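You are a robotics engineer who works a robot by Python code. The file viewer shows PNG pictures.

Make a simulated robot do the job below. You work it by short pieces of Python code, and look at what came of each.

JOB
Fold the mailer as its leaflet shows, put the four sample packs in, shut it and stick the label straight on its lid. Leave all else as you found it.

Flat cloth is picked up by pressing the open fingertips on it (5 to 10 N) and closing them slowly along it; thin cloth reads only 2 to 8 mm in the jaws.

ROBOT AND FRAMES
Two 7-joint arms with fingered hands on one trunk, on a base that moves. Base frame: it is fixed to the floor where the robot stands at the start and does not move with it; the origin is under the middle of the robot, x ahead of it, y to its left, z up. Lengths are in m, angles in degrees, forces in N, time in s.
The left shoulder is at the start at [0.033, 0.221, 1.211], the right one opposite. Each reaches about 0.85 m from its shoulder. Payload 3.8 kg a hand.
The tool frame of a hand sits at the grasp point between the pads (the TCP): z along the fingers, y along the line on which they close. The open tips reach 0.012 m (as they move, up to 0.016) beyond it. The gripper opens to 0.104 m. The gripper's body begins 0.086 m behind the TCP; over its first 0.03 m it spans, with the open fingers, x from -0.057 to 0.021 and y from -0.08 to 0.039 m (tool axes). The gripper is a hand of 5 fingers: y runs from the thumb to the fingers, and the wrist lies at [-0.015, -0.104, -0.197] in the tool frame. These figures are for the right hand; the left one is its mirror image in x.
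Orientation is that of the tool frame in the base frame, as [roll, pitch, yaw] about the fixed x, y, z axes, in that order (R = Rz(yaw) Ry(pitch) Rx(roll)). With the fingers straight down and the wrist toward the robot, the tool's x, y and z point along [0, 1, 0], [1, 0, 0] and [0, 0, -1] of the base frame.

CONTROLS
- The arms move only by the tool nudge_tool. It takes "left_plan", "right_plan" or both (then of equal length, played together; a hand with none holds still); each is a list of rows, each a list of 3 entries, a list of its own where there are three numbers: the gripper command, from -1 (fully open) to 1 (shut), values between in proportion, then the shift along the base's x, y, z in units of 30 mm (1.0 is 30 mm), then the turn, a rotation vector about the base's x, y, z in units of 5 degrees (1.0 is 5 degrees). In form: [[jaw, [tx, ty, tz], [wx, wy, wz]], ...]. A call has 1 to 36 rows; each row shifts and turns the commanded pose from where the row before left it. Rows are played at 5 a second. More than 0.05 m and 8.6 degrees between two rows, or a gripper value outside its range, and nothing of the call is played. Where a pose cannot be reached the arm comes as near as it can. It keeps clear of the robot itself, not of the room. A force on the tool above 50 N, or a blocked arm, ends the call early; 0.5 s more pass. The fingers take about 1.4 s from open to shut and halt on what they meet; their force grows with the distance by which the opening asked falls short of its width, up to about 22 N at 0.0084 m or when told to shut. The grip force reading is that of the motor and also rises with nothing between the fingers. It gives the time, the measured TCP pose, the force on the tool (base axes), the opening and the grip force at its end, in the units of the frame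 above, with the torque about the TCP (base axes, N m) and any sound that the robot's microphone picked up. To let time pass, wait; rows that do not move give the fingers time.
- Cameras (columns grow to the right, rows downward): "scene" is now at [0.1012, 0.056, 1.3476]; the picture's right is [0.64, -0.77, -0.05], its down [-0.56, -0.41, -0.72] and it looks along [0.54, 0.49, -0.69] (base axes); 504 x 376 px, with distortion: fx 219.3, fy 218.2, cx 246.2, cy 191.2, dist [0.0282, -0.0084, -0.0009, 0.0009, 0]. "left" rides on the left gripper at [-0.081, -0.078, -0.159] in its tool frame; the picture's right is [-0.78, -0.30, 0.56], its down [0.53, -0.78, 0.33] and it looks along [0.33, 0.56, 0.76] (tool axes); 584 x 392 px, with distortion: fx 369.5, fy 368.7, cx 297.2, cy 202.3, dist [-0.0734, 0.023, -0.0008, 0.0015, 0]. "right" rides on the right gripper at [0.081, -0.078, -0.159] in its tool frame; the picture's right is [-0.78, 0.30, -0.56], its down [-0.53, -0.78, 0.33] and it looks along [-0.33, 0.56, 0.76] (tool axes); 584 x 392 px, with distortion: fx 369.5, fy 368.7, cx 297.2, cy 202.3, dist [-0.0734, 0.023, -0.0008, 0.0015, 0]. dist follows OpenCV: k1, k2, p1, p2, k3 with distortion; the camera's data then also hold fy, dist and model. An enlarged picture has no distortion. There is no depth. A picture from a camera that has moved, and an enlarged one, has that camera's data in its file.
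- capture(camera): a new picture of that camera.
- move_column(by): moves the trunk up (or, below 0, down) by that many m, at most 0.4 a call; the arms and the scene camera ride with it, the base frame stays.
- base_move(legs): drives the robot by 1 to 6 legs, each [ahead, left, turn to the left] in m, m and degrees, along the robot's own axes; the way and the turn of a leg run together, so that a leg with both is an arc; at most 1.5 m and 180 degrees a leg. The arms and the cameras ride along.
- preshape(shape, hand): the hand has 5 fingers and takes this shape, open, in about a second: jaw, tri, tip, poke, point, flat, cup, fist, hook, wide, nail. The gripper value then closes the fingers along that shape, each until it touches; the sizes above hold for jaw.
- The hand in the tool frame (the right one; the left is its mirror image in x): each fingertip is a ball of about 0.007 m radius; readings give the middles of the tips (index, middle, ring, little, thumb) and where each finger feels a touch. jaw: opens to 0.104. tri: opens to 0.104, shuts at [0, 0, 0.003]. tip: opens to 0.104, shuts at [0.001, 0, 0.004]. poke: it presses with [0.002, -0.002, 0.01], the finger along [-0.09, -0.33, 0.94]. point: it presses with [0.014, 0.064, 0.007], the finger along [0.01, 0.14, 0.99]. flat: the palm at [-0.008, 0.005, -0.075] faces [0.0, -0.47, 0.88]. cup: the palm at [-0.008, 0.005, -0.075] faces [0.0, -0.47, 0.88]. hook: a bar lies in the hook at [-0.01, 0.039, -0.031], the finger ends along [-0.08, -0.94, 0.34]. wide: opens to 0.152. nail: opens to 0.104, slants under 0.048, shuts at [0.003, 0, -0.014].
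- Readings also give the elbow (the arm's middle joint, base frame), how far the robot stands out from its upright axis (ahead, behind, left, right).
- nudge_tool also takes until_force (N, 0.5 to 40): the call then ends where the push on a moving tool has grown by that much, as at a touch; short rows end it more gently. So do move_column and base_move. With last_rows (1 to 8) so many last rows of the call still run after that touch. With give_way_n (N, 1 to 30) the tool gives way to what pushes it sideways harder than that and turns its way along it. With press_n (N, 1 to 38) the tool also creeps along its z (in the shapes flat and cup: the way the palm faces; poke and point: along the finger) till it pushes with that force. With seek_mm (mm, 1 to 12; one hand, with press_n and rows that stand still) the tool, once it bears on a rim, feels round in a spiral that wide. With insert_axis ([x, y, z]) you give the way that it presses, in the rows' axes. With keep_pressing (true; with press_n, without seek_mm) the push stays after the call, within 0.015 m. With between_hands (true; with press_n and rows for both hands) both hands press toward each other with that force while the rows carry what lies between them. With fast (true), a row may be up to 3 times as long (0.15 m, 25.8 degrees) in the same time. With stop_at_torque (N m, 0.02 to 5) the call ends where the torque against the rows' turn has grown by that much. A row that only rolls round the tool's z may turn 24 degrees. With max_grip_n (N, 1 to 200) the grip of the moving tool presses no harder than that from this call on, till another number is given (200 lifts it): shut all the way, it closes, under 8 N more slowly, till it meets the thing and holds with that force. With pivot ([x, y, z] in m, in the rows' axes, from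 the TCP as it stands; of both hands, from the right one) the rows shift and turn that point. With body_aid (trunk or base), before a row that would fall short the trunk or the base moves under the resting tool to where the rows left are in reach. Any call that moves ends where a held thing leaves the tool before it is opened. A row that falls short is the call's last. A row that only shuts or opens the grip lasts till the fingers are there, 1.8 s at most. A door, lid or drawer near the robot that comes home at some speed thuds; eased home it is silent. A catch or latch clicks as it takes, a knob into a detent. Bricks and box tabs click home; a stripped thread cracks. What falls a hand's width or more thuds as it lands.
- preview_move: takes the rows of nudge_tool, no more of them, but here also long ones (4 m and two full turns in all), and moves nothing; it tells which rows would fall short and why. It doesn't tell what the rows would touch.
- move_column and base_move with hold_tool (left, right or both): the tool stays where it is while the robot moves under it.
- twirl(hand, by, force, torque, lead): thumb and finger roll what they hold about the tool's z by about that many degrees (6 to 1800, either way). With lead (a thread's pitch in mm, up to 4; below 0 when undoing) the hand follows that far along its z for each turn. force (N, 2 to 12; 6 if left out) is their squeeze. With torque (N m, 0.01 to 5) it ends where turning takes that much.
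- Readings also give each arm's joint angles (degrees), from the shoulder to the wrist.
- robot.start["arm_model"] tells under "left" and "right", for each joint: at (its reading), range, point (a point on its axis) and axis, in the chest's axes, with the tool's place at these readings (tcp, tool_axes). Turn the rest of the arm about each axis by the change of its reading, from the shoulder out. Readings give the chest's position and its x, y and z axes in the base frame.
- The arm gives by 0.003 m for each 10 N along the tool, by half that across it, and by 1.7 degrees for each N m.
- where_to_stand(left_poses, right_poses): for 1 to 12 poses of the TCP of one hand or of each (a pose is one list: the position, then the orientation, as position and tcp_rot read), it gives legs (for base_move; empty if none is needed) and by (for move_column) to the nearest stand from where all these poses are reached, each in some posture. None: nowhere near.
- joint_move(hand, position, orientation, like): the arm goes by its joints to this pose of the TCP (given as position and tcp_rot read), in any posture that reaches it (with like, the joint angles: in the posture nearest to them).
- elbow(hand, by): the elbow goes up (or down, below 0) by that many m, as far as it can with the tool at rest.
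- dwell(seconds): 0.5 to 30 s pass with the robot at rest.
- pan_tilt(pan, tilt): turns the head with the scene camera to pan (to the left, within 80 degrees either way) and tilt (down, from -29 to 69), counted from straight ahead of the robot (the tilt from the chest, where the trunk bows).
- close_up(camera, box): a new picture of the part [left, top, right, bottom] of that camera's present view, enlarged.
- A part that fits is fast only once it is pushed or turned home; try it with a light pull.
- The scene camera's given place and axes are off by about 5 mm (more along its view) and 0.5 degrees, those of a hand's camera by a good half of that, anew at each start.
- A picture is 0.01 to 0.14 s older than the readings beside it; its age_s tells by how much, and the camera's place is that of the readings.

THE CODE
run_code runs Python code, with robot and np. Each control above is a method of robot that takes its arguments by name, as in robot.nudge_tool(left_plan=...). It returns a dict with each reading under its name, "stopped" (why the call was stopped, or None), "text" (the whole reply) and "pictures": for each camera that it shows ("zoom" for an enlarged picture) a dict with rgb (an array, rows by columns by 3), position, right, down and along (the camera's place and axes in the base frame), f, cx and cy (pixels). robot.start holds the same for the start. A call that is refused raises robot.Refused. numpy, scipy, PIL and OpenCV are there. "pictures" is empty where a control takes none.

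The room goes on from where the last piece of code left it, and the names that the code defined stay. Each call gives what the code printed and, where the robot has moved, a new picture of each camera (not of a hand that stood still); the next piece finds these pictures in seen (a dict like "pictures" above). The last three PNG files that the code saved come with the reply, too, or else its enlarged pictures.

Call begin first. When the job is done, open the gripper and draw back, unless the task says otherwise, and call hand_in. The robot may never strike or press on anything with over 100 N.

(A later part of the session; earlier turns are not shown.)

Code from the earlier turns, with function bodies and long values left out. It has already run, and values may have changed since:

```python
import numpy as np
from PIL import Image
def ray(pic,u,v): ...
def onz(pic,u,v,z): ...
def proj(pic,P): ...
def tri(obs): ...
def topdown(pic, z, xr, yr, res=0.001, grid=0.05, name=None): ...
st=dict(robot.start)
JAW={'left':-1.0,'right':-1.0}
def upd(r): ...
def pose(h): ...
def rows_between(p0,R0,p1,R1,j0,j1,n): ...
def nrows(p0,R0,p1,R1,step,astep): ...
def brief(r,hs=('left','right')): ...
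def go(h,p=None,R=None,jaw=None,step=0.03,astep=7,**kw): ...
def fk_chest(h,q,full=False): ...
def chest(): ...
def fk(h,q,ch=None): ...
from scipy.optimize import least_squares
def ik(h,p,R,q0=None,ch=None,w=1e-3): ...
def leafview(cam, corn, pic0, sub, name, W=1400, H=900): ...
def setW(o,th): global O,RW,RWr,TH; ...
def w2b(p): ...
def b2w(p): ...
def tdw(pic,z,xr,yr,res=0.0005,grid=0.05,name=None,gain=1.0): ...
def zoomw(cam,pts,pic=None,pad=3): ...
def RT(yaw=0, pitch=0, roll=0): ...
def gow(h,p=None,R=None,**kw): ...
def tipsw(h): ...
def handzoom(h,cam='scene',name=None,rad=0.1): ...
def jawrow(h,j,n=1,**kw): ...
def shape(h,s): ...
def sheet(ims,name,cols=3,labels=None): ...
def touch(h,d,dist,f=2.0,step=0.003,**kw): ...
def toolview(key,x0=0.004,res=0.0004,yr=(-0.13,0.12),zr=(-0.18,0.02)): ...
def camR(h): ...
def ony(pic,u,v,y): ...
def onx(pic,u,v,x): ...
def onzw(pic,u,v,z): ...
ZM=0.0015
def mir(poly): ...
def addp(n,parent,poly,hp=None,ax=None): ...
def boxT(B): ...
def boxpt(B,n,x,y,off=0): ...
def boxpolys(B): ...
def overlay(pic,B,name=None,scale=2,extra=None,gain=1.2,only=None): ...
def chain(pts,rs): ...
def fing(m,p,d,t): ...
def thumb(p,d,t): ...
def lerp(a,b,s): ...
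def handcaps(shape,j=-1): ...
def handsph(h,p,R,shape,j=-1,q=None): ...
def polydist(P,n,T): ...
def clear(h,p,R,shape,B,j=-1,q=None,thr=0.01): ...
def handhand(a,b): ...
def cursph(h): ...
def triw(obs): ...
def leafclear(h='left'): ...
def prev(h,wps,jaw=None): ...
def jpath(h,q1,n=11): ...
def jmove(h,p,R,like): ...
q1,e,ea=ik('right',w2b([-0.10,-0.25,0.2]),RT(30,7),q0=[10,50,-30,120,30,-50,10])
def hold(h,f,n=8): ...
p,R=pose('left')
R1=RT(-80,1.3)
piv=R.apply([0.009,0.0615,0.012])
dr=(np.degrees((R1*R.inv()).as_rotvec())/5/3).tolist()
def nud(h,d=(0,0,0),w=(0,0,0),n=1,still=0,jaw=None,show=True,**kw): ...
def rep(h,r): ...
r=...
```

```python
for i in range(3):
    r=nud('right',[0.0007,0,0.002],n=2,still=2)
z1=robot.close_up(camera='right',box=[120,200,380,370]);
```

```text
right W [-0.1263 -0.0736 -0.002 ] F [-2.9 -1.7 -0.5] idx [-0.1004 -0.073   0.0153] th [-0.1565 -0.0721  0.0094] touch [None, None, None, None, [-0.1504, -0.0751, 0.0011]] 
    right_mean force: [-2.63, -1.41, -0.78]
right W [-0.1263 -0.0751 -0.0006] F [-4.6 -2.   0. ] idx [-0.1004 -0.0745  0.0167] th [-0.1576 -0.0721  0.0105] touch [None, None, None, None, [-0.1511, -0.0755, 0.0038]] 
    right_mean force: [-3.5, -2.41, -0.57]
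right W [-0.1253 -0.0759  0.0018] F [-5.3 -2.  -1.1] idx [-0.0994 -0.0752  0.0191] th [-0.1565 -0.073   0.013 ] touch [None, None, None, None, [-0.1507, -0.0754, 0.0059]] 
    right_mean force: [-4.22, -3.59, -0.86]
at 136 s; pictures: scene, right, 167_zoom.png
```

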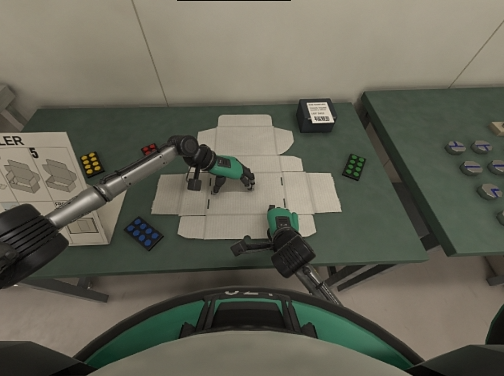

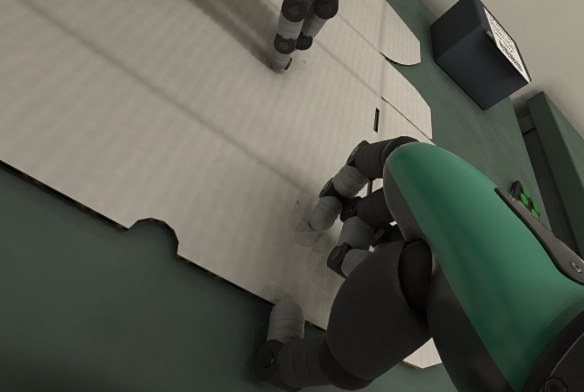

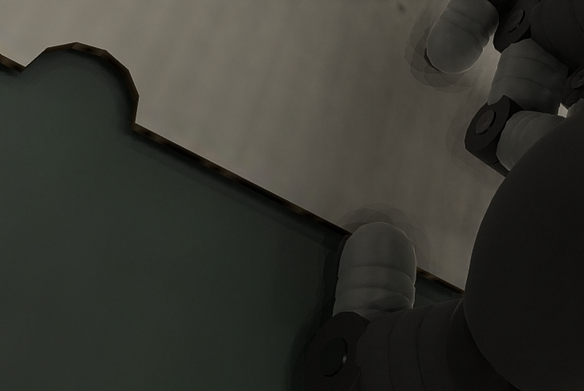

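```python
from scipy.ndimage import map_coordinates, gaussian_filter
def fitpts(B,keys,obs,prior=None):
    # obs: (pic,u,v,panel,x,y[,off])
    B=dict(B); sc=np.array([0.001 if k in('x','y','z') else 1.0 for k in keys])
    x0=np.array([B.get(k,0) for k in keys])/sc
    def f(v):
        Bb=dict(B); Bb.update(zip(keys,v*sc)); T=boxT(Bb); e=[]
        for o in obs:
            R,t=T[o[3]]; P=R@np.array([o[4],o[5],ZM+(o[6] if len(o)>6 else 0)])+t
            oo,rr=ray(o[0],o[1],o[2]); d=w2b(P)-oo; d=d-rr*(d@rr); e+=list(d*1000)
        return np.concatenate([e,0.01*(v-x0)])
    s=least_squares(f,x0); B.update(zip(keys,[float(a) for a in s.x*sc]))
    print({k:round(B[k],4) for k in keys},'res mm',np.linalg.norm(s.fun[:3*len(obs)].reshape(-1,3),axis=1).round(1)); return B
def fitedges(pic,B,keys,edges,win=(10,6,3,3)):
    # edges: (panel,(x0,y0),(x1,y1)); white board against darker ground
    g=gaussian_filter(pic['rgb'][...,0].astype(float),0.8); B=dict(B)
    sc=np.array([0.001 if k in('x','y','z') else 1.0 for k in keys])
    L=[];L2=[];N=[]
    for n,a,b in edges:
        a=np.array(a);b=np.array(b); m=max(3,int(np.linalg.norm(b-a)/0.005))
        for s in np.linspace(0.08,0.92,m): L.append([*(a+(b-a)*s),ZM+0.0012]); L2.append([*(a+(b-a)*(s+0.02)),ZM+0.0012]); N.append(n)
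    L=np.array(L);L2=np.array(L2)
    def pr(Bb,L):
        T=boxT(Bb); return proj(pic,w2b(np.array([T[n][0]@l+T[n][1] for n,l in zip(N,L)])))
    for w in win:
        uv=pr(B,L); t=pr(B,L2)-uv; t/=np.linalg.norm(t,axis=1)[:,None]; nn=np.stack([-t[:,1],t[:,0]],1)
        ss=np.arange(-w,w+.01,0.25); S=uv[:,None]+nn[:,None]*ss[None,:,None]
        pf=map_coordinates(g,[S[...,1],S[...,0]],order=1,mode='nearest'); gr=np.abs(np.gradient(pf,axis=1)); i=gr.argmax(1); ok=gr.max(1)>2.0
        tg=uv+nn*ss[i][:,None]; x0=np.array([B.get(k,0) for k in keys])/sc
        def f(v):
            Bb=dict(B); Bb.update(zip(keys,v*sc)); return np.concatenate([((pr(Bb,L)-tg)*nn).sum(1)[ok],0.02*(v-x0)])
        s=least_squares(f,x0,loss='cauchy',f_scale=0.7); B.update(zip(keys,[float(a) for a in s.x*sc]))
    print({k:round(B[k],4) for k in keys},'n',ok.sum(),'med',np.median(np.abs(s.fun)).round(2)); return B
def sideedges(t):
    s=1 if t=='L' else -1
    return [('in'+t,(-.076,s*.208),(-.073,s*.284)),('in'+t,(.076,s*.208),(.073,s*.284)),('in'+t,(-.022,s*.284),(.022,s*.284)),('in'+t,(-.072,s*.284),(-.06,s*.284)),('in'+t,(.072,s*.284),(.06,s*.284))]
def scz(box=[145,108,350,250]): return robot.close_up(camera='scene',box=box)['pictures']['zoom']
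A=scz()
BOX=dict(x=0,y=0,yaw=3,front=4)
BOX=fitedges(A,BOX,['x','y','yaw'],sideedges('R')+sideedges('L')+[('tuck',(.381,-.08),(.381,.08)),('dustR',(.224,-.1805),(.279,-.1805)),('dustL',(.224,.1805),(.279,.1805))])
overlay(A,BOX,'a.png'); print(boxpt(BOX,'base',-.0785,-.07))
```

```text
{'x': 0.0078, 'y': -0.0002, 'yaw': 1.3425} n 142 med 0.24
[-0.0691 -0.072   0.0015]
at 136 s; pictures: a.png
```

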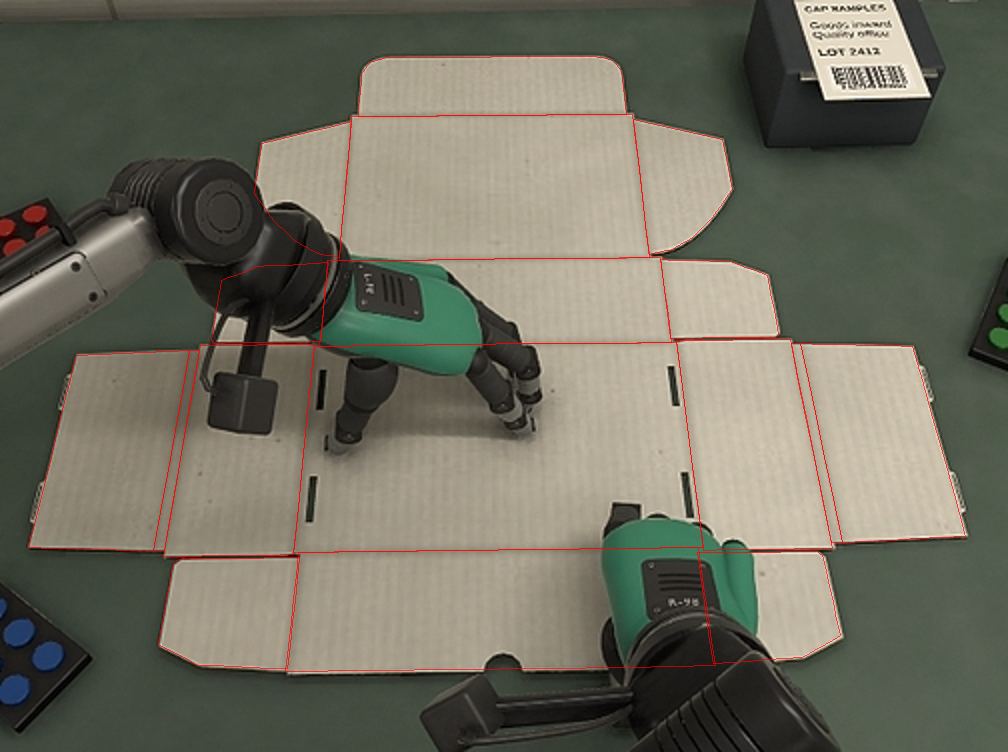

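```python
hx,hz,rad=-0.0728,0.0013,0.078
ang=3.5
def arcpt(a,rad=rad): return np.array([hx-rad*np.cos(np.radians(a)),0,hz+rad*np.sin(np.radians(a))])
for a1 in (10,18,26,35):
    r=nud('right',arcpt(a1)-arcpt(ang),n=4,still=2); ang=a1
    if not r.get('right_touch'): break
z1=robot.close_up(camera='right',box=[120,160,420,370]);
```

```text
right W [-0.123  -0.0729  0.0109] F [-0.2  0.1 -0.4] idx [-0.0972 -0.0724  0.0283] th [-0.1534 -0.0709  0.0227] touch [] 
    right_mean force: [0.05, 0.1, -0.08]
at 137 s; pictures: scene, right, 171_zoom.png
```

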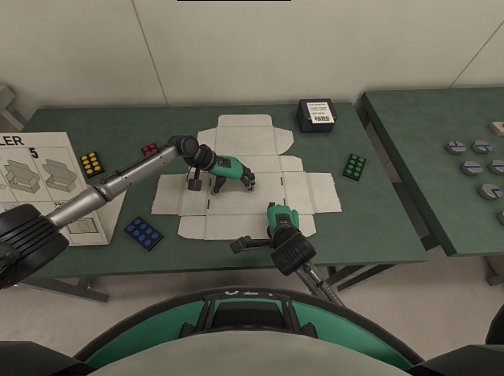

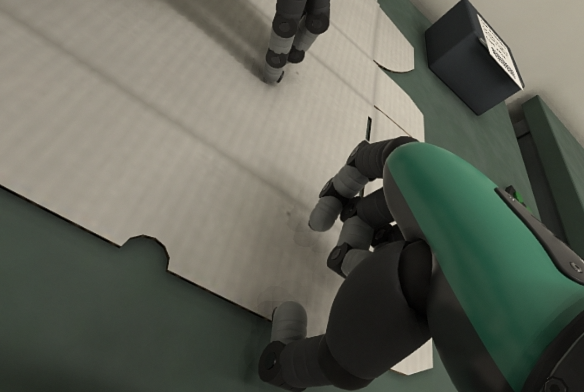

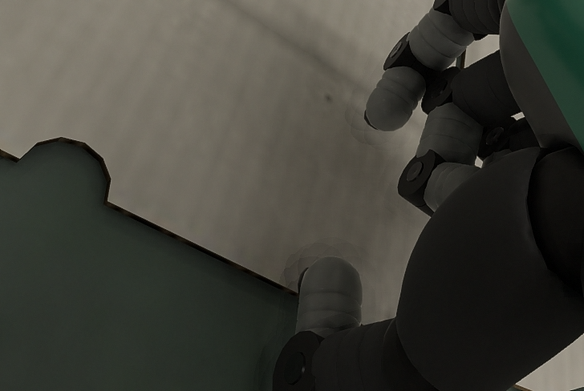

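```python
A=scz()
BOX=fitedges(A,BOX,['x','y','yaw'],sideedges('R')+sideedges('L')+[('tuck',(.381,-.08),(.381,.08)),('dustR',(.224,-.1805),(.279,-.1805)),('dustL',(.224,.1805),(.279,.1805))])
BOX=fitedges(A,BOX,['front'],[('front',(-.1555,.02),(-.1555,.12)),('feL',(-.085,.1945),(-.138,.1945)),('feL',(-.151,.170),(-.138,.1945)),('feR',(-.085,-.1945),(-.138,-.1945))])
overlay(A,BOX,'a.png')
z=robot.close_up(camera='scene',box=[172,200,232,246]);
Image.fromarray(z['pictures']['zoom']['rgb']).resize((1008,752),Image.BICUBIC).save('b.png')
```

```text
{'x': 0.0078, 'y': -0.0002, 'yaw': 1.389} n 142 med 0.25
{'front': -0.6423} n 44 med 0.26
at 137 s; pictures: a.png, b.png
```

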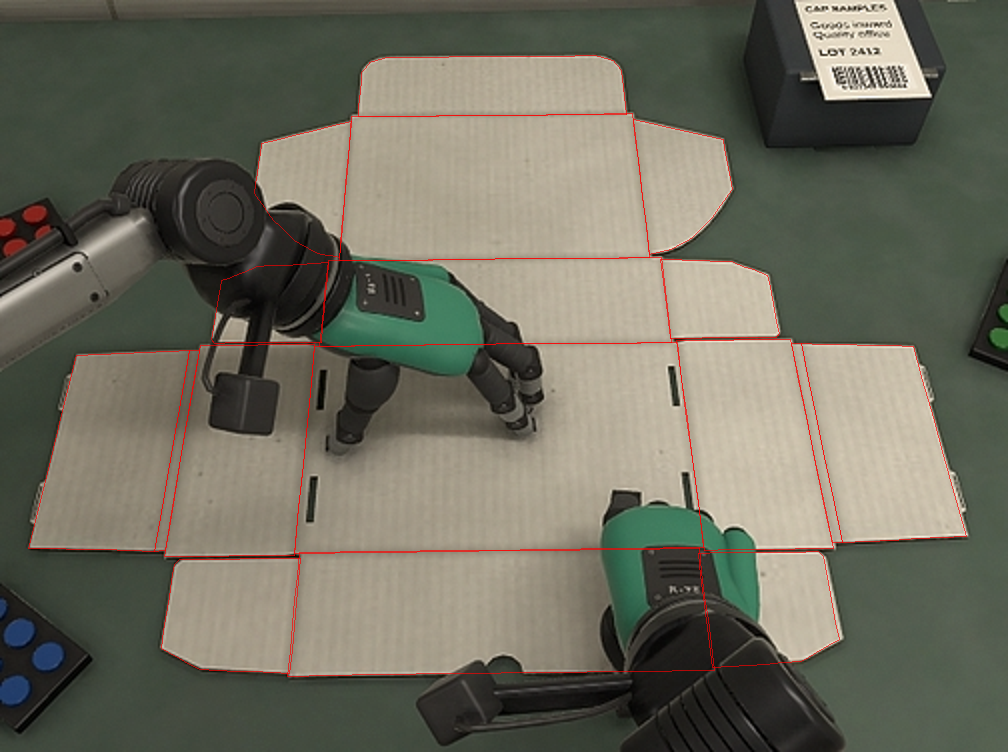

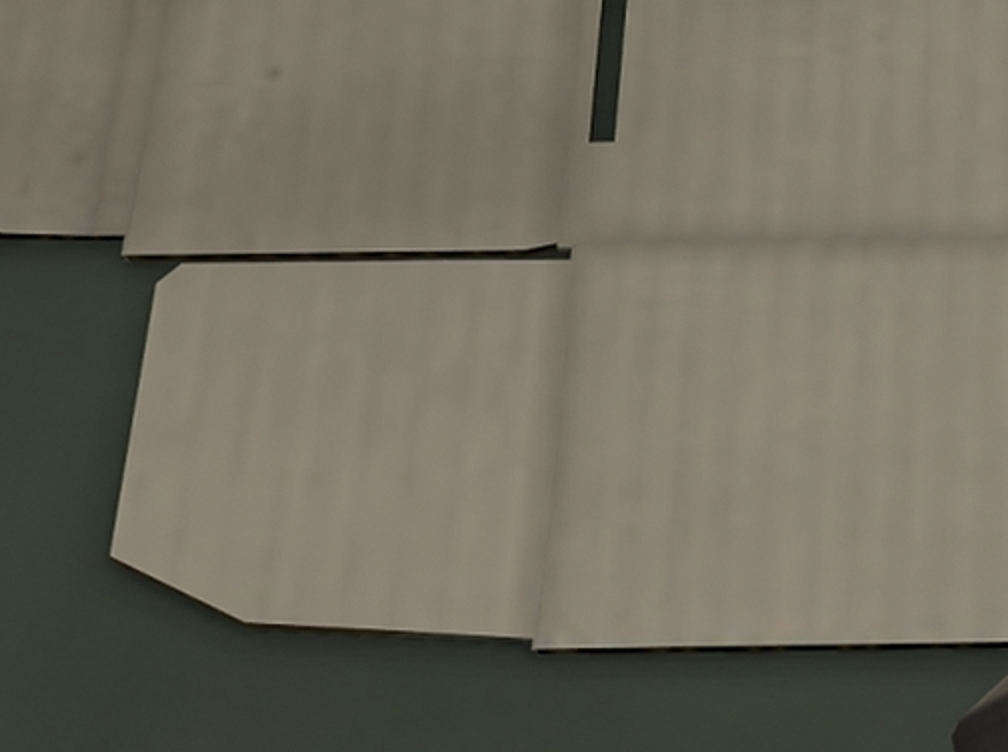

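```python
r=nud('right',[-0.02,0,0.03],n=3)
r=nud('left',[0,0,0.02],n=3)
shape('left','tip'); shape('right','tip')
r=gow('left',[0.025,0.01,0.02],RT(-85,0.3))
r=touch('left',[0,0,-1],0.015,2.0,0.0015); print(r.get('left_touch'))
r=hold('left',16); print(r['left_torque'])
def tcp_for(h,ptW,R,off):  # TCP (W) that puts tool point off at ptW
    return np.array(ptW,float)-RW.T@R.apply(off)
th=np.array(st['right_fingertips'][4]); print(th)
R=RT(0,6); r=gow('right',tcp_for('right',[-0.162,-0.05,0.018],R,th),R)
r=touch('right',[0,0,-1],0.015,1.5,0.001); print(r.get('right_touch'),tipsw('right'))
```

```text
right W [-0.1426 -0.0735  0.041 ] F [-1.4  0.1 -0.1] idx [-0.1167 -0.0729  0.0584] th [-0.1729 -0.0714  0.0528] touch [] 
left W [0.0034 0.0432 0.0268] F [-0.6 -0.5  1. ] idx [ 0.0071 -0.0158  0.0242] th [-0.0064  0.1023  0.0255] touch [] 
left [0.5612, 0.5491, 0.8189] [179.6, 0.2, 19.7] F [0.2, -0.8, -0.2] open 0.0905 gf 0.0
  W: [0.0253 0.0112 0.0189] Fw [-0.006  -0.8246 -0.2   ] q [44.6, 20.9, -57.8, 69.6, 76.7, -60.2, -57.1]
touch stopped in row 8 (left hand): the force on the tool changed by as much as was asked; the commanded pose now lies on the row's line, as far along as the tool got W [0.0251 0.0104 0.0119] F [-0.2186 -0.0469  2.2   ] tips [ 0.0299 -0.0479  0.0098]
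[None, None, None, None, [-0.0001, -0.0596, 0.0085]]
hold None [0.0252 0.0092 0.01  ] F [-0.1028 -0.7996 15.5   ] [[-0.0021, 0.0597, 0.0078], None, None, None, [-0.003, -0.0659, 0.0072]] [[-0.0001, 0.0555, 0.0029], [0.0094, -0.0022, -0.0465], [0.0244, -0.0079, -0.055], [0.0368, -0.0073, -0.0613], [0.0006, -0.0602, 0.0003]]
[0.1, 0.06, -0.06]
[ 0.0007 -0.0587  0.0024]
right [0.4527, 0.4574, 0.8288] [174.0, 0.1, 104.5] F [0.0, -0.8, -0.3] open 0.0963 gf 0.1
  W: [-0.1027 -0.0505  0.0288] Fw [-0.1996 -0.7747 -0.3   ] q [-11.7, 12.2, -36.8, 118.8, -26.6, -67.5, 42.2]
touch stopped in row 15 (right hand): the force on the tool changed by as much as was asked; the commanded pose now lies on the row's line, as far along as the tool got W [-0.1028 -0.0502  0.0148] F [0.7527 0.1158 0.3   ] tips [-0.0472 -0.05    0.0175]
[None, None, None, None, [0.0002, -0.0599, 0.0088]] [[-0.0472 -0.05    0.0175]
 [-0.1121 -0.059   0.0627]
 [-0.1152 -0.0755  0.0685]
 [-0.1169 -0.0862  0.0758]
 [-0.1621 -0.0503  0.0065]]
at 152 s; pictures: scene, right, left
```

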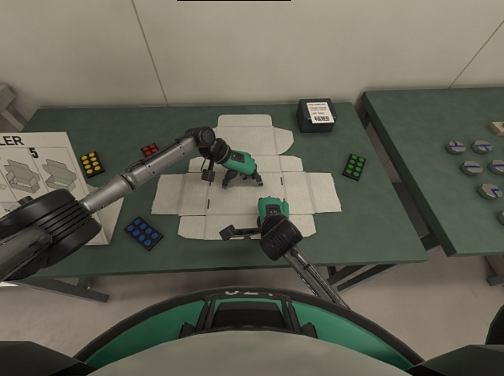

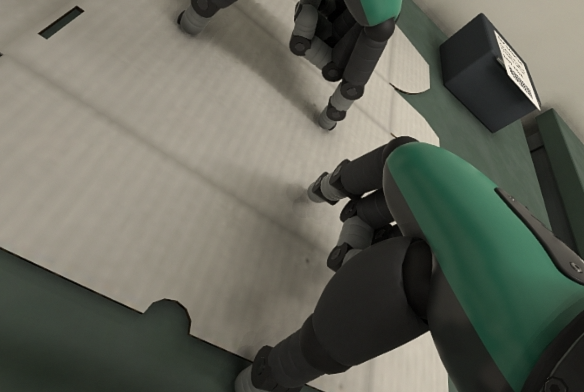

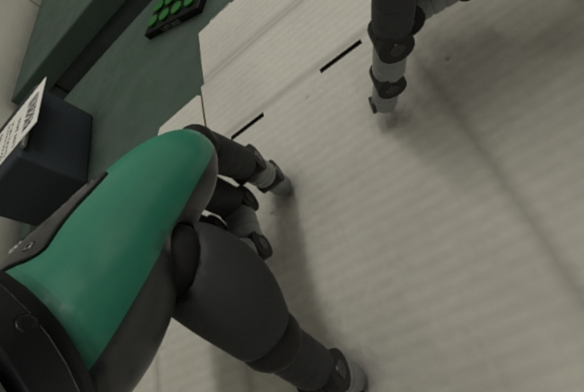

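```python
r=nud('right',[0.013,0,0.0003],n=13,until_force=3.0)
r=nud('right',[0.001,0,0],n=1,still=3)
```

```text
right W [-0.0899 -0.0512  0.0163] F [-1.6 -0.1  2.4] idx [-0.0337 -0.0512  0.0188] th [-0.1461 -0.0518  0.0095] touch [None, None, None, None, [-0.1472, -0.0517, 0.0027]] 
right W [-0.0878 -0.0512  0.016 ] F [-1.1 -0.3  3.1] idx [-0.0315 -0.0513  0.0185] th [-0.144  -0.0518  0.0092] touch [None, None, None, None, [-0.1447, -0.0518, 0.0031]] 
    right_mean force: [-1.64, -0.55, 3.75]
at 158 s; pictures: scene, right
```

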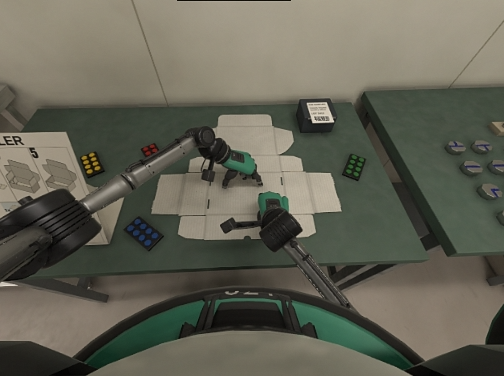

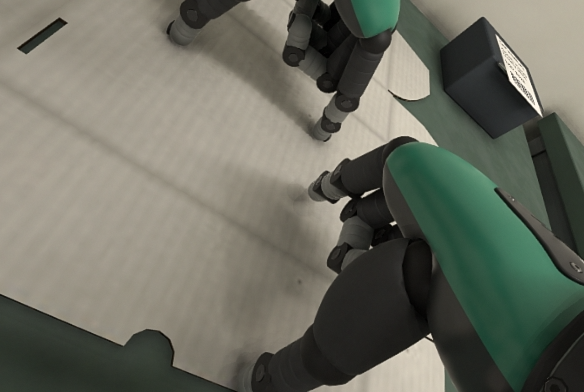

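```python
r=nud('right',[0.0,0,-0.001],n=1,still=2)
for i in range(3): r=nud('right',[0.004,0,0],n=2)
r=nud('right',[0.0,0,0.02],n=2)
```

```text
right W [-0.0882 -0.0514  0.0159] F [-2.5 -1.1  3.2] idx [-0.032  -0.0515  0.0183] th [-0.1445 -0.052   0.0092] touch [None, None, None, None, [-0.1464, -0.0539, 0.0028]] 
    right_mean force: [-2.22, -1.51, 3.82]
right W [-0.0869 -0.0509  0.015 ] F [-4.3  0.2  2.9] idx [-0.0306 -0.051   0.0172] th [-0.1458 -0.0503  0.0085] touch [None, None, None, None, [-0.1479, -0.0522, 0.0026]] 
right W [-0.0834 -0.0513  0.0157] F [-7.2 -0.5  3.7] idx [-0.0271 -0.0514  0.0178] th [-0.1445 -0.0507  0.01  ] touch [None, None, None, None, [-0.146, -0.0539, 0.0047]] 
right W [-0.0785 -0.0521  0.0144] F [-8.6 -0.8  4. ] idx [-0.0222 -0.0521  0.0165] th [-0.1402 -0.0526  0.0086] touch [None, None, None, None, [-0.1426, -0.056, 0.0029]] 
right W [-0.0773 -0.0507  0.0345] F [-0.5 -0.5 -0.1] idx [-0.0211 -0.0509  0.0374] th [-0.1355 -0.0515  0.0268] touch []
at 165 s; pictures: scene, right
```

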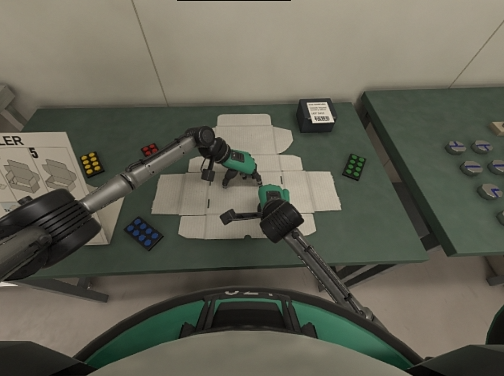

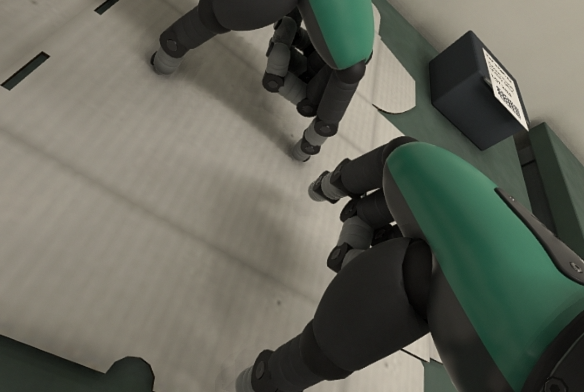

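```python
FLAT=sideedges('R')+sideedges('L')+[('tuck',(.381,-.08),(.381,.08)),('dustR',(.224,-.1805),(.279,-.1805)),('dustL',(.224,.1805),(.279,.1805))]
A=scz(); BOX=fitedges(A,BOX,['x','y','yaw'],FLAT); BOX['front']=0
e=boxpt(BOX,'front',-.1555,-.05); print(e)
R=RT(0,6); r=gow('right',tcp_for('right',[e[0]-0.011,-0.05,0.02],R,th),R)
r=nud('right',[0,0,-0.008],n=2)
r=touch('right',[0,0,-1],0.008,1.5,0.0007); 
r=nud('right',still=2)
for i in range(7):
    r=nud('right',[0.001,0,0],n=1,still=2)
    if (np.array(r['right_mean force'])@RW)[0]<-3: break
```

```text
{'x': 0.0105, 'y': -0.0002, 'yaw': 1.9234} n 136 med 0.24
[-0.1432 -0.0554  0.0015]
right [0.4588, 0.4577, 0.8282] [173.8, 0.0, 104.6] F [0.6, -0.4, -0.2] open 0.0964 gf 0.1
  W: [-0.0967 -0.0517  0.0282] Fw [ 0.4812 -0.5371 -0.2   ] q [-9.9, 13.1, -37.2, 118.1, -25.4, -67.9, 43.0]
right W [-0.0959 -0.0508  0.0203] F [ 0.1 -0.1  0.7] idx [-0.0397 -0.051   0.0231] th [-0.1541 -0.0515  0.0127] touch [] 
touch stopped in row 11 (right hand): the force on the tool changed by as much as was asked; the commanded pose now lies on the row's line, as far along as the tool got W [-0.0947 -0.052   0.0143] F [ 0.7188 -1.2179  1.5   ] tips [-0.0385 -0.0522  0.0171]
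right W [-0.0952 -0.0521  0.0143] F [-1.8  0.9  1.5] idx [-0.039  -0.0522  0.0169] th [-0.1533 -0.0516  0.0077] touch [None, None, None, None, [-0.1511, -0.0513, 0.0016]] 
    right_mean force: [-0.81, -0.34, 1.05]
right W [-0.0951 -0.0519  0.0146] F [-1.3  0.   1.6] idx [-0.0389 -0.052   0.0172] th [-0.1506 -0.0519  0.0068] touch [None, None, None, None, [-0.147, -0.0519, 0.0026]] 
    right_mean force: [-1.41, -0.59, 1.63]
right W [-0.0943 -0.0519  0.0143] F [-2.3 -0.   1.7] idx [-0.038  -0.052   0.0168] th [-0.1517 -0.0527  0.0074] touch [None, None, None, None, [-0.1478, -0.0513, 0.003]] 
    right_mean force: [-3.03, -0.84, 2.37]
at 175 s; pictures: scene, right, 194_zoom.png
```

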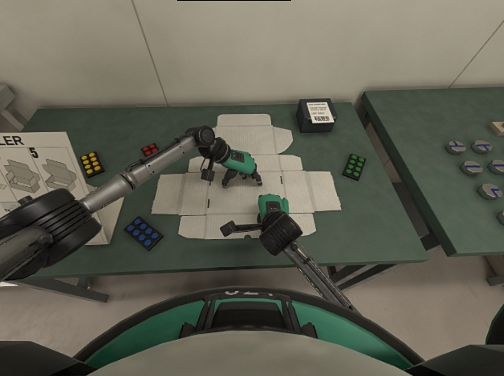

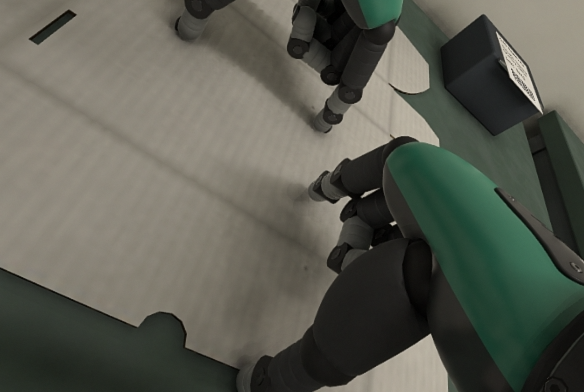

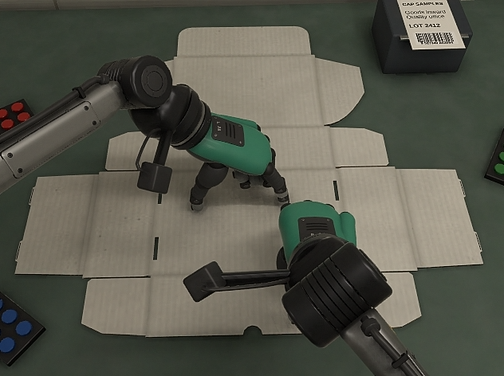

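```python
def pivW(h,off):
    p,R=pose(h); return R.apply(off).tolist()
for i in range(4):
    r=nud('right',[0.0009,0,0.0004],w=[0,-7,0],n=3,still=2,pivot=pivW('right',th))
    if not r.get('right_touch'): break
print(st['right_joint angles'])
```

```text
right W [-0.0942 -0.0519  0.0229] F [-2.3  1.2  1.5] idx [-0.0387 -0.0518  0.0321] th [-0.1493 -0.0518  0.009 ] touch [None, None, None, None, [-0.1479, -0.0518, 0.002]] 
    right_mean force: [-1.7, -0.43, 2.01]
right W [-0.0955 -0.0518  0.0295] F [-1.8  0.2  3.2] idx [-0.0415 -0.0519  0.0455] th [-0.1482 -0.0513  0.0096] touch [None, None, None, None, [-0.1466, -0.051, 0.0027]] 
    right_mean force: [-1.22, -0.15, 2.53]
right W [-0.0979 -0.0518  0.0378] F [-0.9 -0.2  2.4] idx [-0.0464 -0.0522  0.0605] th [-0.1478 -0.051   0.0114] touch [None, None, None, None, [-0.1479, -0.0528, 0.0032]] 
    right_mean force: [-1.36, -0.37, 2.18]
right W [-0.1015 -0.0513  0.0442] F [-1.4  0.6  1.3] idx [-0.0531 -0.0517  0.0728] th [-0.1475 -0.051   0.0124] touch [None, None, None, None, [-0.148, -0.0539, 0.0037]] 
    right_mean force: [-1.59, -0.75, 1.96]
[-22.1, 16.7, -40.4, 115.1, -70.1, -45.5, 75.8]
at 183 s; pictures: scene, right
```

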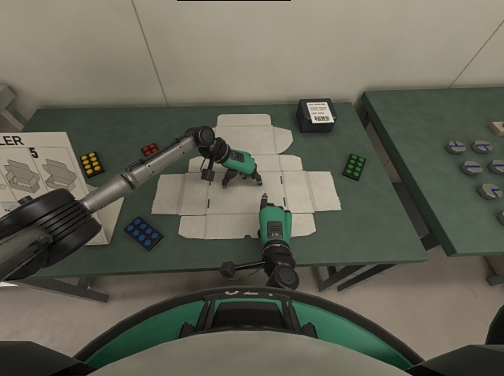

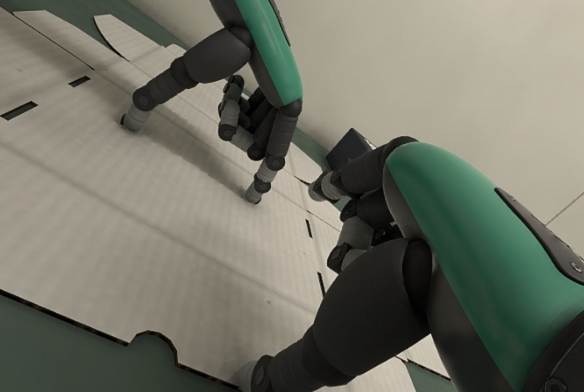

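```python
r=nud('right',[-0.01,0,0.02],n=2)
jawrow('right',-0.3); th=np.array(st['right_fingertips'][4]); print(th)
A=scz(); BOX=fitedges(A,BOX,['x','y','yaw'],FLAT)
e=boxpt(BOX,'front',-.1555,-.07)-[0.004,0,0]; print(e)
R=RT(0,6); r=gow('right',tcp_for('right',[e[0]-0.010,-0.075,0.014],R,th),R)
r=touch('right',[0,0,-1],0.010,1.5,0.0007); r=nud('right',still=2)
p,R=pose('right')
for a in (30,60): 
    d=np.array([0.077*(1-np.cos(np.radians(a))),0,0.077*np.sin(np.radians(a))])+[0.008,0,0]
    print(a,handhand(handsph('right',b2w(p)+d,R,'tip',-0.3),cursph('left')))
```

```text
right W [-0.1091 -0.0514  0.0615] F [ 0.1 -1.1  1.2] idx [-0.0607 -0.0517  0.0903] th [-0.1577 -0.0517  0.0258] touch [] 
[-0.0009 -0.0424  0.0025]
{'x': 0.0106, 'y': -0.0002, 'yaw': 1.9385} n 136 med 0.25
[-0.1464 -0.0754  0.0015]
right [0.4446, 0.4326, 0.8219] [174.2, 0.2, 104.4] F [0.9, 0.2, -0.1] open 0.0673 gf 0.1
  W: [-0.1167 -0.0725  0.0219] Fw [ 0.9214 -0.0309 -0.1   ] q [-15.4, 15.9, -34.8, 121.6, -25.6, -65.3, 42.9]
touch stopped in row 9 (right hand): the force on the tool changed by as much as was asked; the commanded pose now lies on the row's line, as far along as the tool got W [-0.1153 -0.074   0.0168] F [0.5151 0.7967 1.    ] tips [-0.0752 -0.073   0.017 ]
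right W [-0.1154 -0.0741  0.0168] F [0.  0.  0.4] idx [-0.0754 -0.0731  0.0171] th [-0.1574 -0.0749  0.01  ] touch [] 
    right_mean force: [0.19, -0.01, 0.15]
30 (71.6, [6.0, 41.0, 3.0], [-6.0, 45.0, -37.0])
60 (50.7, [6.0, 41.0, 3.0], [-8.0, 26.0, -80.0])
at 193 s; pictures: scene, right, 209_zoom.png
```

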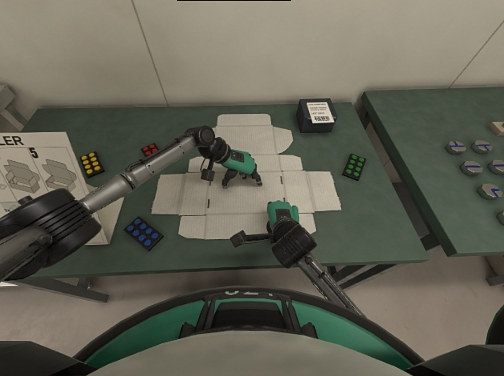

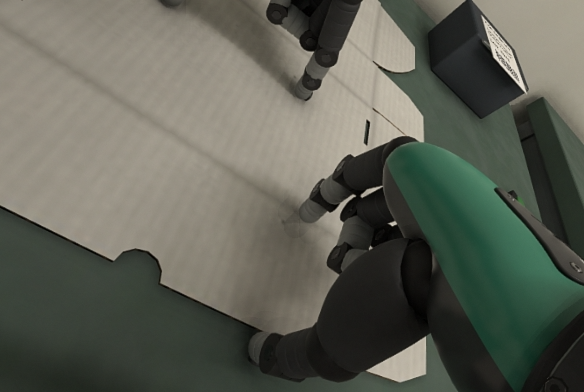

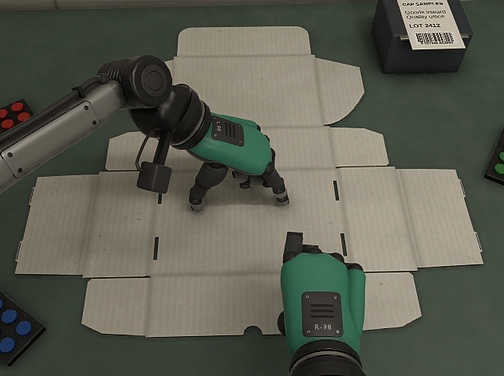

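```python
def ptW(h,off):
    p,R=pose(h); return b2w(p+R.apply(off))
r=nud('right',[0.002,0,-0.003],n=2,still=2); print(ptW('right',th))
r=nud('right',[0.001,0,-0.0007],n=1,still=3); print(ptW('right',th))
robot.close_up(camera='right',box=[200,290,340,384]);
```

```text
right W [-0.1146 -0.0732  0.0159] F [-0.2 -1.2  4.2] idx [-0.0745 -0.0723  0.0161] th [-0.1573 -0.0738  0.0089] touch [None, None, None, None, [-0.1612, -0.0694, 0.0001]] 
    right_mean force: [-0.3, -0.53, 3.48]
[-0.1565 -0.0741  0.0091]
right W [-0.1139 -0.0733  0.0142] F [-2.  -0.4  6.6] idx [-0.0738 -0.0724  0.0143] th [-0.1556 -0.0736  0.0074] touch [None, None, None, None, [-0.1594, -0.0686, -0.0008]] 
    right_mean force: [-1.35, -1.43, 5.4]
[-0.1559 -0.0742  0.0076]
at 198 s; pictures: scene, 216_zoom.png
```

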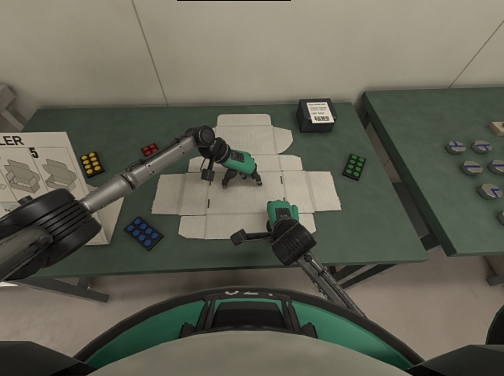

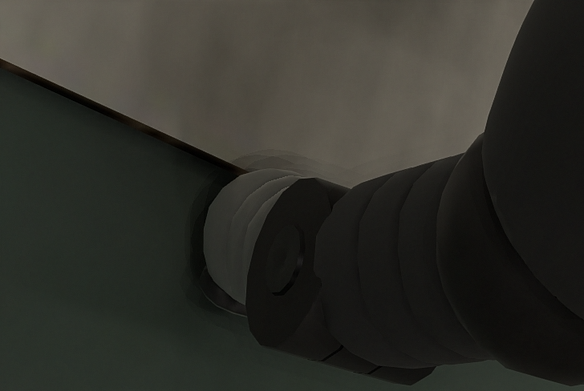

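```python
r=nud('right',[-0.005,0,0.05],n=3)
shape('right','point'); IP=np.array(st['right_fingertips'][0]); print(IP)
R=RT(35,18); p=tcp_for('right',[-0.157,-0.06,0.03],R,IP)
print(ik('right',w2b(p),R)); prev('right',[(p+[0,0,0.02],R),(p-[0,0,0.024],R)])
print(clear('right',p-[0,0,0.023],R,'point',BOX))
r=gow('right',p+[0,0,0.02],R); r=gow('right',p-[0,0,0.014],R)
r=touch('right',[0,0,-1],0.012,2,0.0007); r=nud('right',still=2)
```

```text
right W [-0.1185 -0.0736  0.0635] F [ 0.5 -0.1 -0.1] idx [-0.0784 -0.0725  0.0638] th [-0.1598 -0.072   0.0568] touch [] 
[ 0.015   0.0673 -0.0017]
(array([-31.7556,  50.4221, -30.6055, 128.0278, -19.8041, -22.0773,  43.3145]), np.float64(0.00165073539719877), np.float64(0.002544561982086325))
6 rows: every row is in reach
{'front': (8.2, (14, 62, 0)), 'table': (-3.4, (14, 62, 0))}
right [0.3736, 0.3762, 0.8266] [162.0, -0.3, 139.5] F [0.1, 0.2, 0.9] open 0.0001 gf 0.1
  W: [-0.1995 -0.1094  0.0266] Fw [0.1467 0.1687 0.9   ] q [-34.3, 50.3, -27.0, 131.8, -13.5, -23.7, 37.0]
right [0.3734, 0.3762, 0.7931] [162.2, 0.3, 139.6] F [0.1, 0.1, -0.4] open 0.0001 gf 0.0
  W: [-0.1997 -0.1093 -0.0069] Fw [ 0.1218  0.0719 -0.4   ] q [-32.6, 46.0, -29.0, 125.2, -15.7, -20.1, 35.7]
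touch stopped in row 16 (right hand): the force on the tool changed by as much as was asked; the commanded pose now lies on the row's line, as far along as the tool got W [-0.2011 -0.1079 -0.0139] F [-0.6998  0.4901  1.8   ] tips [-0.1599 -0.062   0.0057]
right W [-0.2012 -0.1079 -0.0136] F [0.  0.5 2.4] idx [-0.16   -0.0621  0.0061] th [-0.1947 -0.0801  0.0209] touch [[-0.1608, -0.0624, 0.0004], None, None, None, None] 
    right_mean force: [-0.1, 0.58, 1.81]
at 211 s; pictures: scene, right
```

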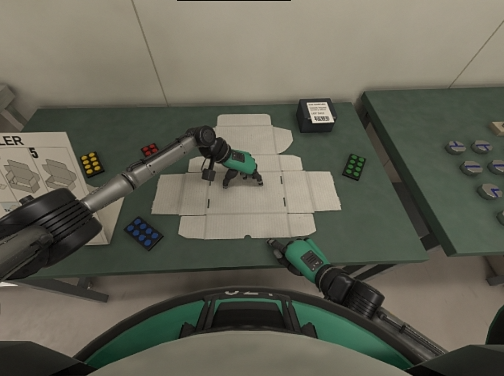

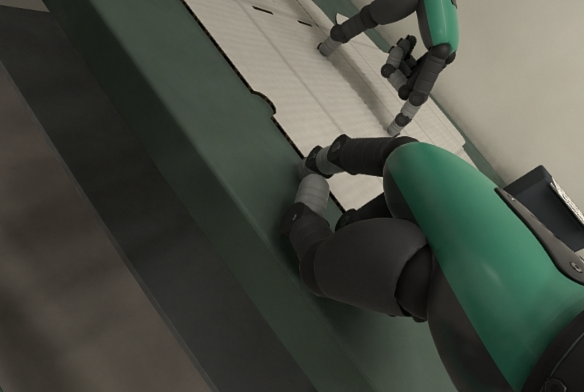

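```python
r=nud('right',[0.005,0,0.0006],n=2,still=2); print(st['right_fingertips'][0])
for i in range(4):
    r=nud('right',[0.0012,0,0],n=1,still=2); print(st['right_fingertips'][0])
    t=r.get('right_touch')
    if t and t[0] is not None and ptW('right',t[0])[2]>0.0015: break
```

```text
right W [-0.1949 -0.1089 -0.0134] F [0.2 0.6 1.5] idx [-0.1555 -0.0639  0.0048] th [-0.1884 -0.0811  0.0211] touch [[-0.1544, -0.0632, -0.0009], None, None, None, None] 
    right_mean force: [-1.14, 0.05, 1.68]
[0.014, 0.061, 0.0008]
right W [-0.1942 -0.1091 -0.0134] F [-0.1  0.4  0.7] idx [-0.1541 -0.0641  0.007 ] th [-0.1875 -0.0812  0.0211] touch [[-0.1484, -0.0621, 0.0019], None, None, None, None] 
    right_mean force: [-0.73, 0.06, 1.13]
[0.0138, 0.0621, -0.0013]
at 215 s; pictures: scene, right
```

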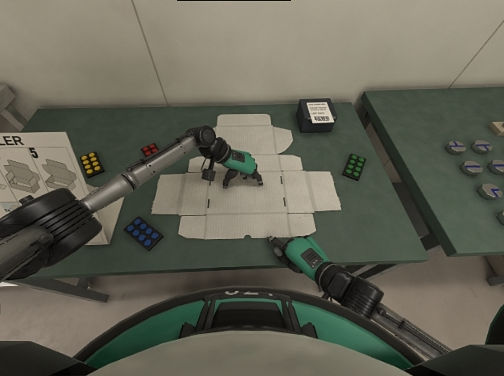

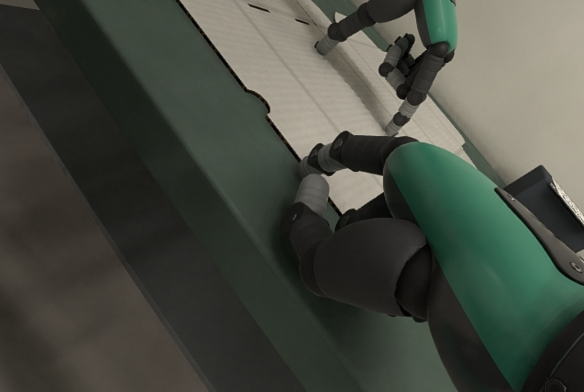

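```python
def pathrel(h,pts,still=0,**kw):
    pts=np.vstack([[0,0,0],pts]); rows=[[JAW[h],(RW@d/0.03).tolist(),[0,0,0]] for d in np.diff(pts,axis=0)]+[[JAW[h],[0,0,0],[0,0,0]]]*still
    r=upd(robot.nudge_tool(**{h+'_plan':rows},**kw)); rep(h,r); return r
rho=0.005
pts=[[0.077-(0.077-rho)*np.cos(np.radians(a)),0,(0.077-rho)*np.sin(np.radians(a))] for a in (0,5,15,28,42,55)]
r=pathrel('right',pts,still=2)
A=scz()
```

```text
right W [-0.158  -0.1064  0.0449] F [-0.2 -0.  -0.2] idx [-0.1176 -0.0605  0.0642] th [-0.1513 -0.0784  0.0793] touch [] 
    right_mean force: [-0.24, -0.12, 0.27]
at 219 s; pictures: scene, right, 230_zoom.png
```

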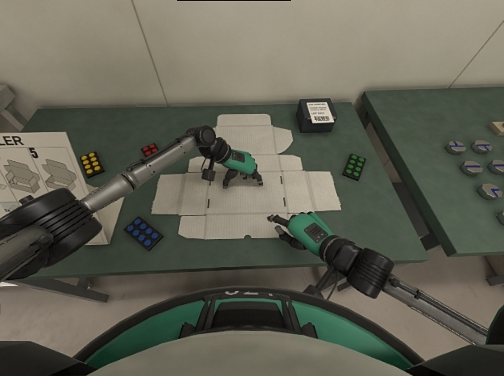

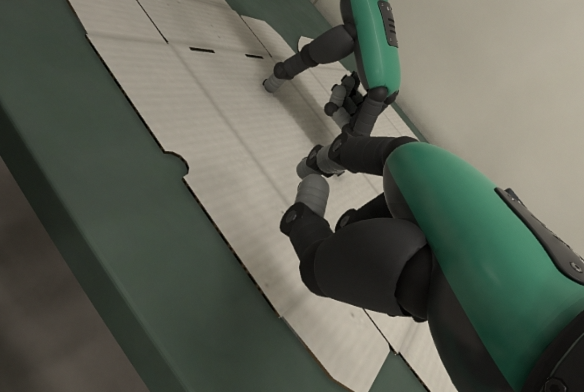

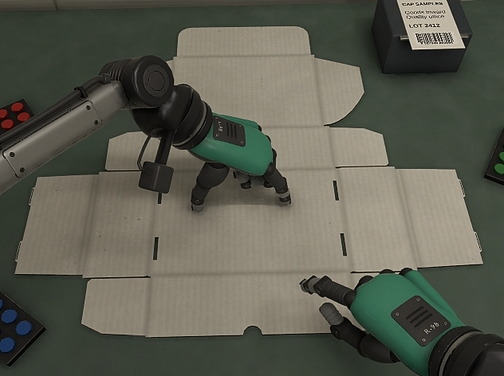

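```python
r=nud('right',[0.0,0,-0.05],n=4)
r=touch('right',[0,0,-1],0.012,2,0.001)
r=nud('right',[0,0,-0.002],n=1,still=2)
for i in range(3): r=nud('right',[-0.003,-0.002,0],n=1)
r=nud('right',still=3); r=nud('right',still=3)
for i in range(4): r=nud('right',[0.003,0.002,0],n=1)
r=nud('right',still=3); r=nud('right',still=3)
r=nud('right',[0.0,0,0.02],n=2)
```

```text
right W [-0.1593 -0.1071 -0.0065] F [-0.4  0.  -0.2] idx [-0.1189 -0.0612  0.0128] th [-0.1526 -0.0791  0.0279] touch [] 
touch stopped in row 10 (right hand): the force on the tool changed by as much as was asked; the commanded pose now lies on the row's line, as far along as the tool got W [-0.1599 -0.1077 -0.0106] F [-0.3434 -0.5311  2.9   ] tips [-0.1196 -0.0618  0.009 ]
right W [-0.1588 -0.1072 -0.0124] F [-0.7 -1.4  2.7] idx [-0.1185 -0.0615  0.0075] th [-0.1523 -0.0794  0.0222] touch [[-0.1169, -0.0612, 0.0019], None, None, None, None] 
    right_mean force: [-0.24, -1.0, 3.4]
right W [-0.1611 -0.1099 -0.0107] F [0.7 0.1 1.9] idx [-0.1191 -0.064   0.0105] th [-0.1546 -0.082   0.0238] touch [[-0.1199, -0.0637, 0.0055], None, None, None, None] 
right W [-0.1645 -0.1121 -0.0119] F [2.5 0.6 3.3] idx [-0.1235 -0.0658  0.0078] th [-0.158  -0.0842  0.0226] touch [[-0.1223, -0.0656, 0.0026], None, None, None, None] 
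right W [-0.1669 -0.1126 -0.0122] F [1.8 1.  3.3] idx [-0.1267 -0.0672  0.0078] th [-0.1604 -0.0849  0.0224] touch [[-0.1253, -0.067, 0.0021], None, None, None, None] 
right W [-0.1672 -0.1126 -0.0122] F [1.3 1.3 3.3] idx [-0.127  -0.0671  0.0077] th [-0.1607 -0.0848  0.0224] touch [[-0.1273, -0.066, 0.0017], None, None, None, None] 
    right_mean force: [0.78, 1.47, 3.33]
right W [-0.1672 -0.1128 -0.0121] F [0.1 0.2 3.5] idx [-0.1265 -0.067   0.0075] th [-0.1608 -0.0849  0.0224] touch [[-0.1273, -0.0674, 0.0025], None, None, None, None] 
    right_mean force: [0.65, 1.15, 3.16]
right W [-0.1649 -0.1113 -0.0117] F [-0.2 -0.7  4. ] idx [-0.1254 -0.066   0.0067] th [-0.1585 -0.0836  0.0229] touch [[-0.1257, -0.0667, 0.0029], None, None, None, None] 
right W [-0.1642 -0.111  -0.0121] F [-2.2 -2.   6.3] idx [-0.1253 -0.0664  0.0071] th [-0.158  -0.0832  0.0226] touch [[-0.125, -0.0662, 0.002], None, None, None, None] 
right W [-0.1611 -0.1082 -0.0109] F [-1.7 -1.   4.9] idx [-0.1219 -0.0633  0.0083] th [-0.1547 -0.0805  0.0237] touch [[-0.1207, -0.0625, 0.0028], None, None, None, None] 
right W [-0.1582 -0.1054 -0.0119] F [-1.5  0.2  2.8] idx [-0.1171 -0.0589  0.0075] th [-0.1517 -0.0777  0.0228] touch [[-0.1168, -0.0593, 0.0029], None, None, None, None] 
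right W [-0.1576 -0.1051 -0.0116] F [-0.7 -1.1  2.9] idx [-0.1166 -0.0588  0.0076] th [-0.1511 -0.0774  0.023 ] touch [[-0.116, -0.0588, 0.0033], None, None, None, None] 
    right_mean force: [-0.5, -0.62, 3.03]
right W [-0.1573 -0.1057 -0.012 ] F [-0.5  0.1  3.9] idx [-0.1163 -0.0594  0.0073] th [-0.1508 -0.078   0.0226] touch [[-0.1168, -0.0597, 0.003], None, None, None, None] 
    right_mean force: [-0.54, -0.25, 3.0]
right W [-0.1565 -0.1054  0.007 ] F [-1.3  0.3  0.5] idx [-0.1161 -0.06    0.0264] th [-0.1498 -0.0774  0.0414] touch []
at 238 s; pictures: scene, right
```

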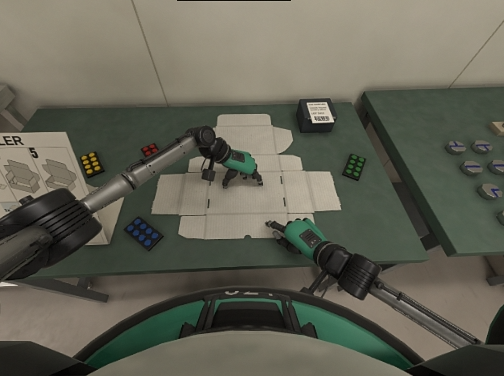

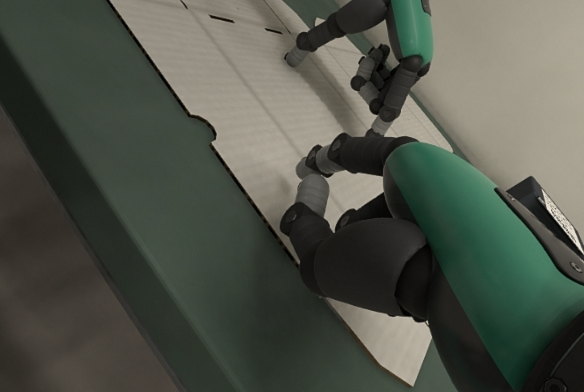

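```python
r=nud('right',[0.0,0,0.04],n=2)
shape('right','nail'); jawrow('right',0.2); th=np.array([0.0013,-0.028,-0.0152])
r=hold('left',26)
A=scz(); BOX=fitedges(A,BOX,['x','y','yaw'],FLAT)
e=boxpt(BOX,'front',-.1555,-.04)-[0.004,0,0]; print(e)
R=RT(2,7); r=gow('right',tcp_for('right',[e[0]-0.012,-0.045,0.05],R,th),R)
r=gow('right',tcp_for('right',[e[0]-0.012,-0.045,0.014],R,th),R)
r=touch('right',[0,0,-1],0.010,2,0.0008)
r=nud('right',still=3,press_n=2)
for i in range(5):
    r=nud('right',[0.002,0,0],n=1,still=2)
    if (np.array(r['right_mean force'])@RW)[0]<-2.5: break
```

```text
right W [-0.1571 -0.1062  0.0451] F [ 0.2  0.5 -0.1] idx [-0.1167 -0.0607  0.0644] th [-0.1504 -0.0781  0.0795] touch [] 
hold None [0.0275 0.0074 0.0117] F [-0.3345  0.7058 26.6   ] [[-0.0026, 0.0575, 0.0091], None, None, None, [-0.004, -0.0657, 0.0073]] [[-0.0002, 0.053, 0.004], [0.0094, -0.0022, -0.0465], [0.0244, -0.0079, -0.055], [0.0368, -0.0073, -0.0613], [-0.0008, -0.0592, 0.0008]]
{'x': 0.0103, 'y': -0.0001, 'yaw': 1.9737} n 134 med 0.24
[-0.1477 -0.0455  0.0015]
right [0.4242, 0.4548, 0.8379] [172.7, -0.1, 106.5] F [0.2, -0.4, 0.4] open 0.0425 gf 0.0
  W: [-0.1309 -0.0459  0.0379] Fw [ 0.0939 -0.4373  0.4   ] q [-16.9, 13.4, -37.9, 123.5, -29.6, -65.8, 41.7]
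right [0.4277, 0.4563, 0.8017] [173.2, -0.1, 106.6] F [0.8, -0.3, 0.5] open 0.0425 gf 0.0
  W: [-0.1271 -0.0453  0.0017] Fw [ 0.6998 -0.4901  0.5   ] q [-16.8, 13.2, -37.4, 117.4, -30.4, -60.7, 44.3]
touch stopped in row 11 (right hand): the force on the tool changed by as much as was asked; the commanded pose now lies on the row's line, as far along as the tool got W [-0.1279 -0.0454 -0.0029] F [ 0.5252 -1.168   2.5   ] tips [-0.1019 -0.0433  0.015 ]
right W [-0.128  -0.0454 -0.0029] F [-0.1 -0.6  1.8] idx [-0.102  -0.0434  0.015 ] th [-0.159  -0.0456  0.0086] touch [None, None, None, None, [-0.1603, -0.0495, -0.0002]] 
    right_mean force: [0.51, -0.67, 2.33]
right W [-0.1258 -0.045  -0.0036] F [-1.1  0.2  0.2] idx [-0.0999 -0.0429  0.0144] th [-0.1562 -0.044   0.0081] touch [None, None, None, None, [-0.1577, -0.0479, -0.001]] 
    right_mean force: [-0.14, -0.04, 0.51]
right W [-0.1247 -0.0448 -0.003 ] F [-0.8  0.1  1.9] idx [-0.0988 -0.0428  0.015 ] th [-0.1547 -0.0446  0.0088] touch [None, None, None, None, [-0.1546, -0.0486, -0.0]] 
    right_mean force: [-0.27, -0.18, 0.19]
right W [-0.1228 -0.0451 -0.0032] F [-3.6 -1.1  0.5] idx [-0.0968 -0.0431  0.0148] th [-0.1528 -0.0449  0.0086] touch [None, None, None, None, [-0.1468, -0.0475, 0.0004]] 
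    right_mean force: [-3.2, -1.93, 1.0]
at 256 s; pictures: scene, right, 252_zoom.png
```

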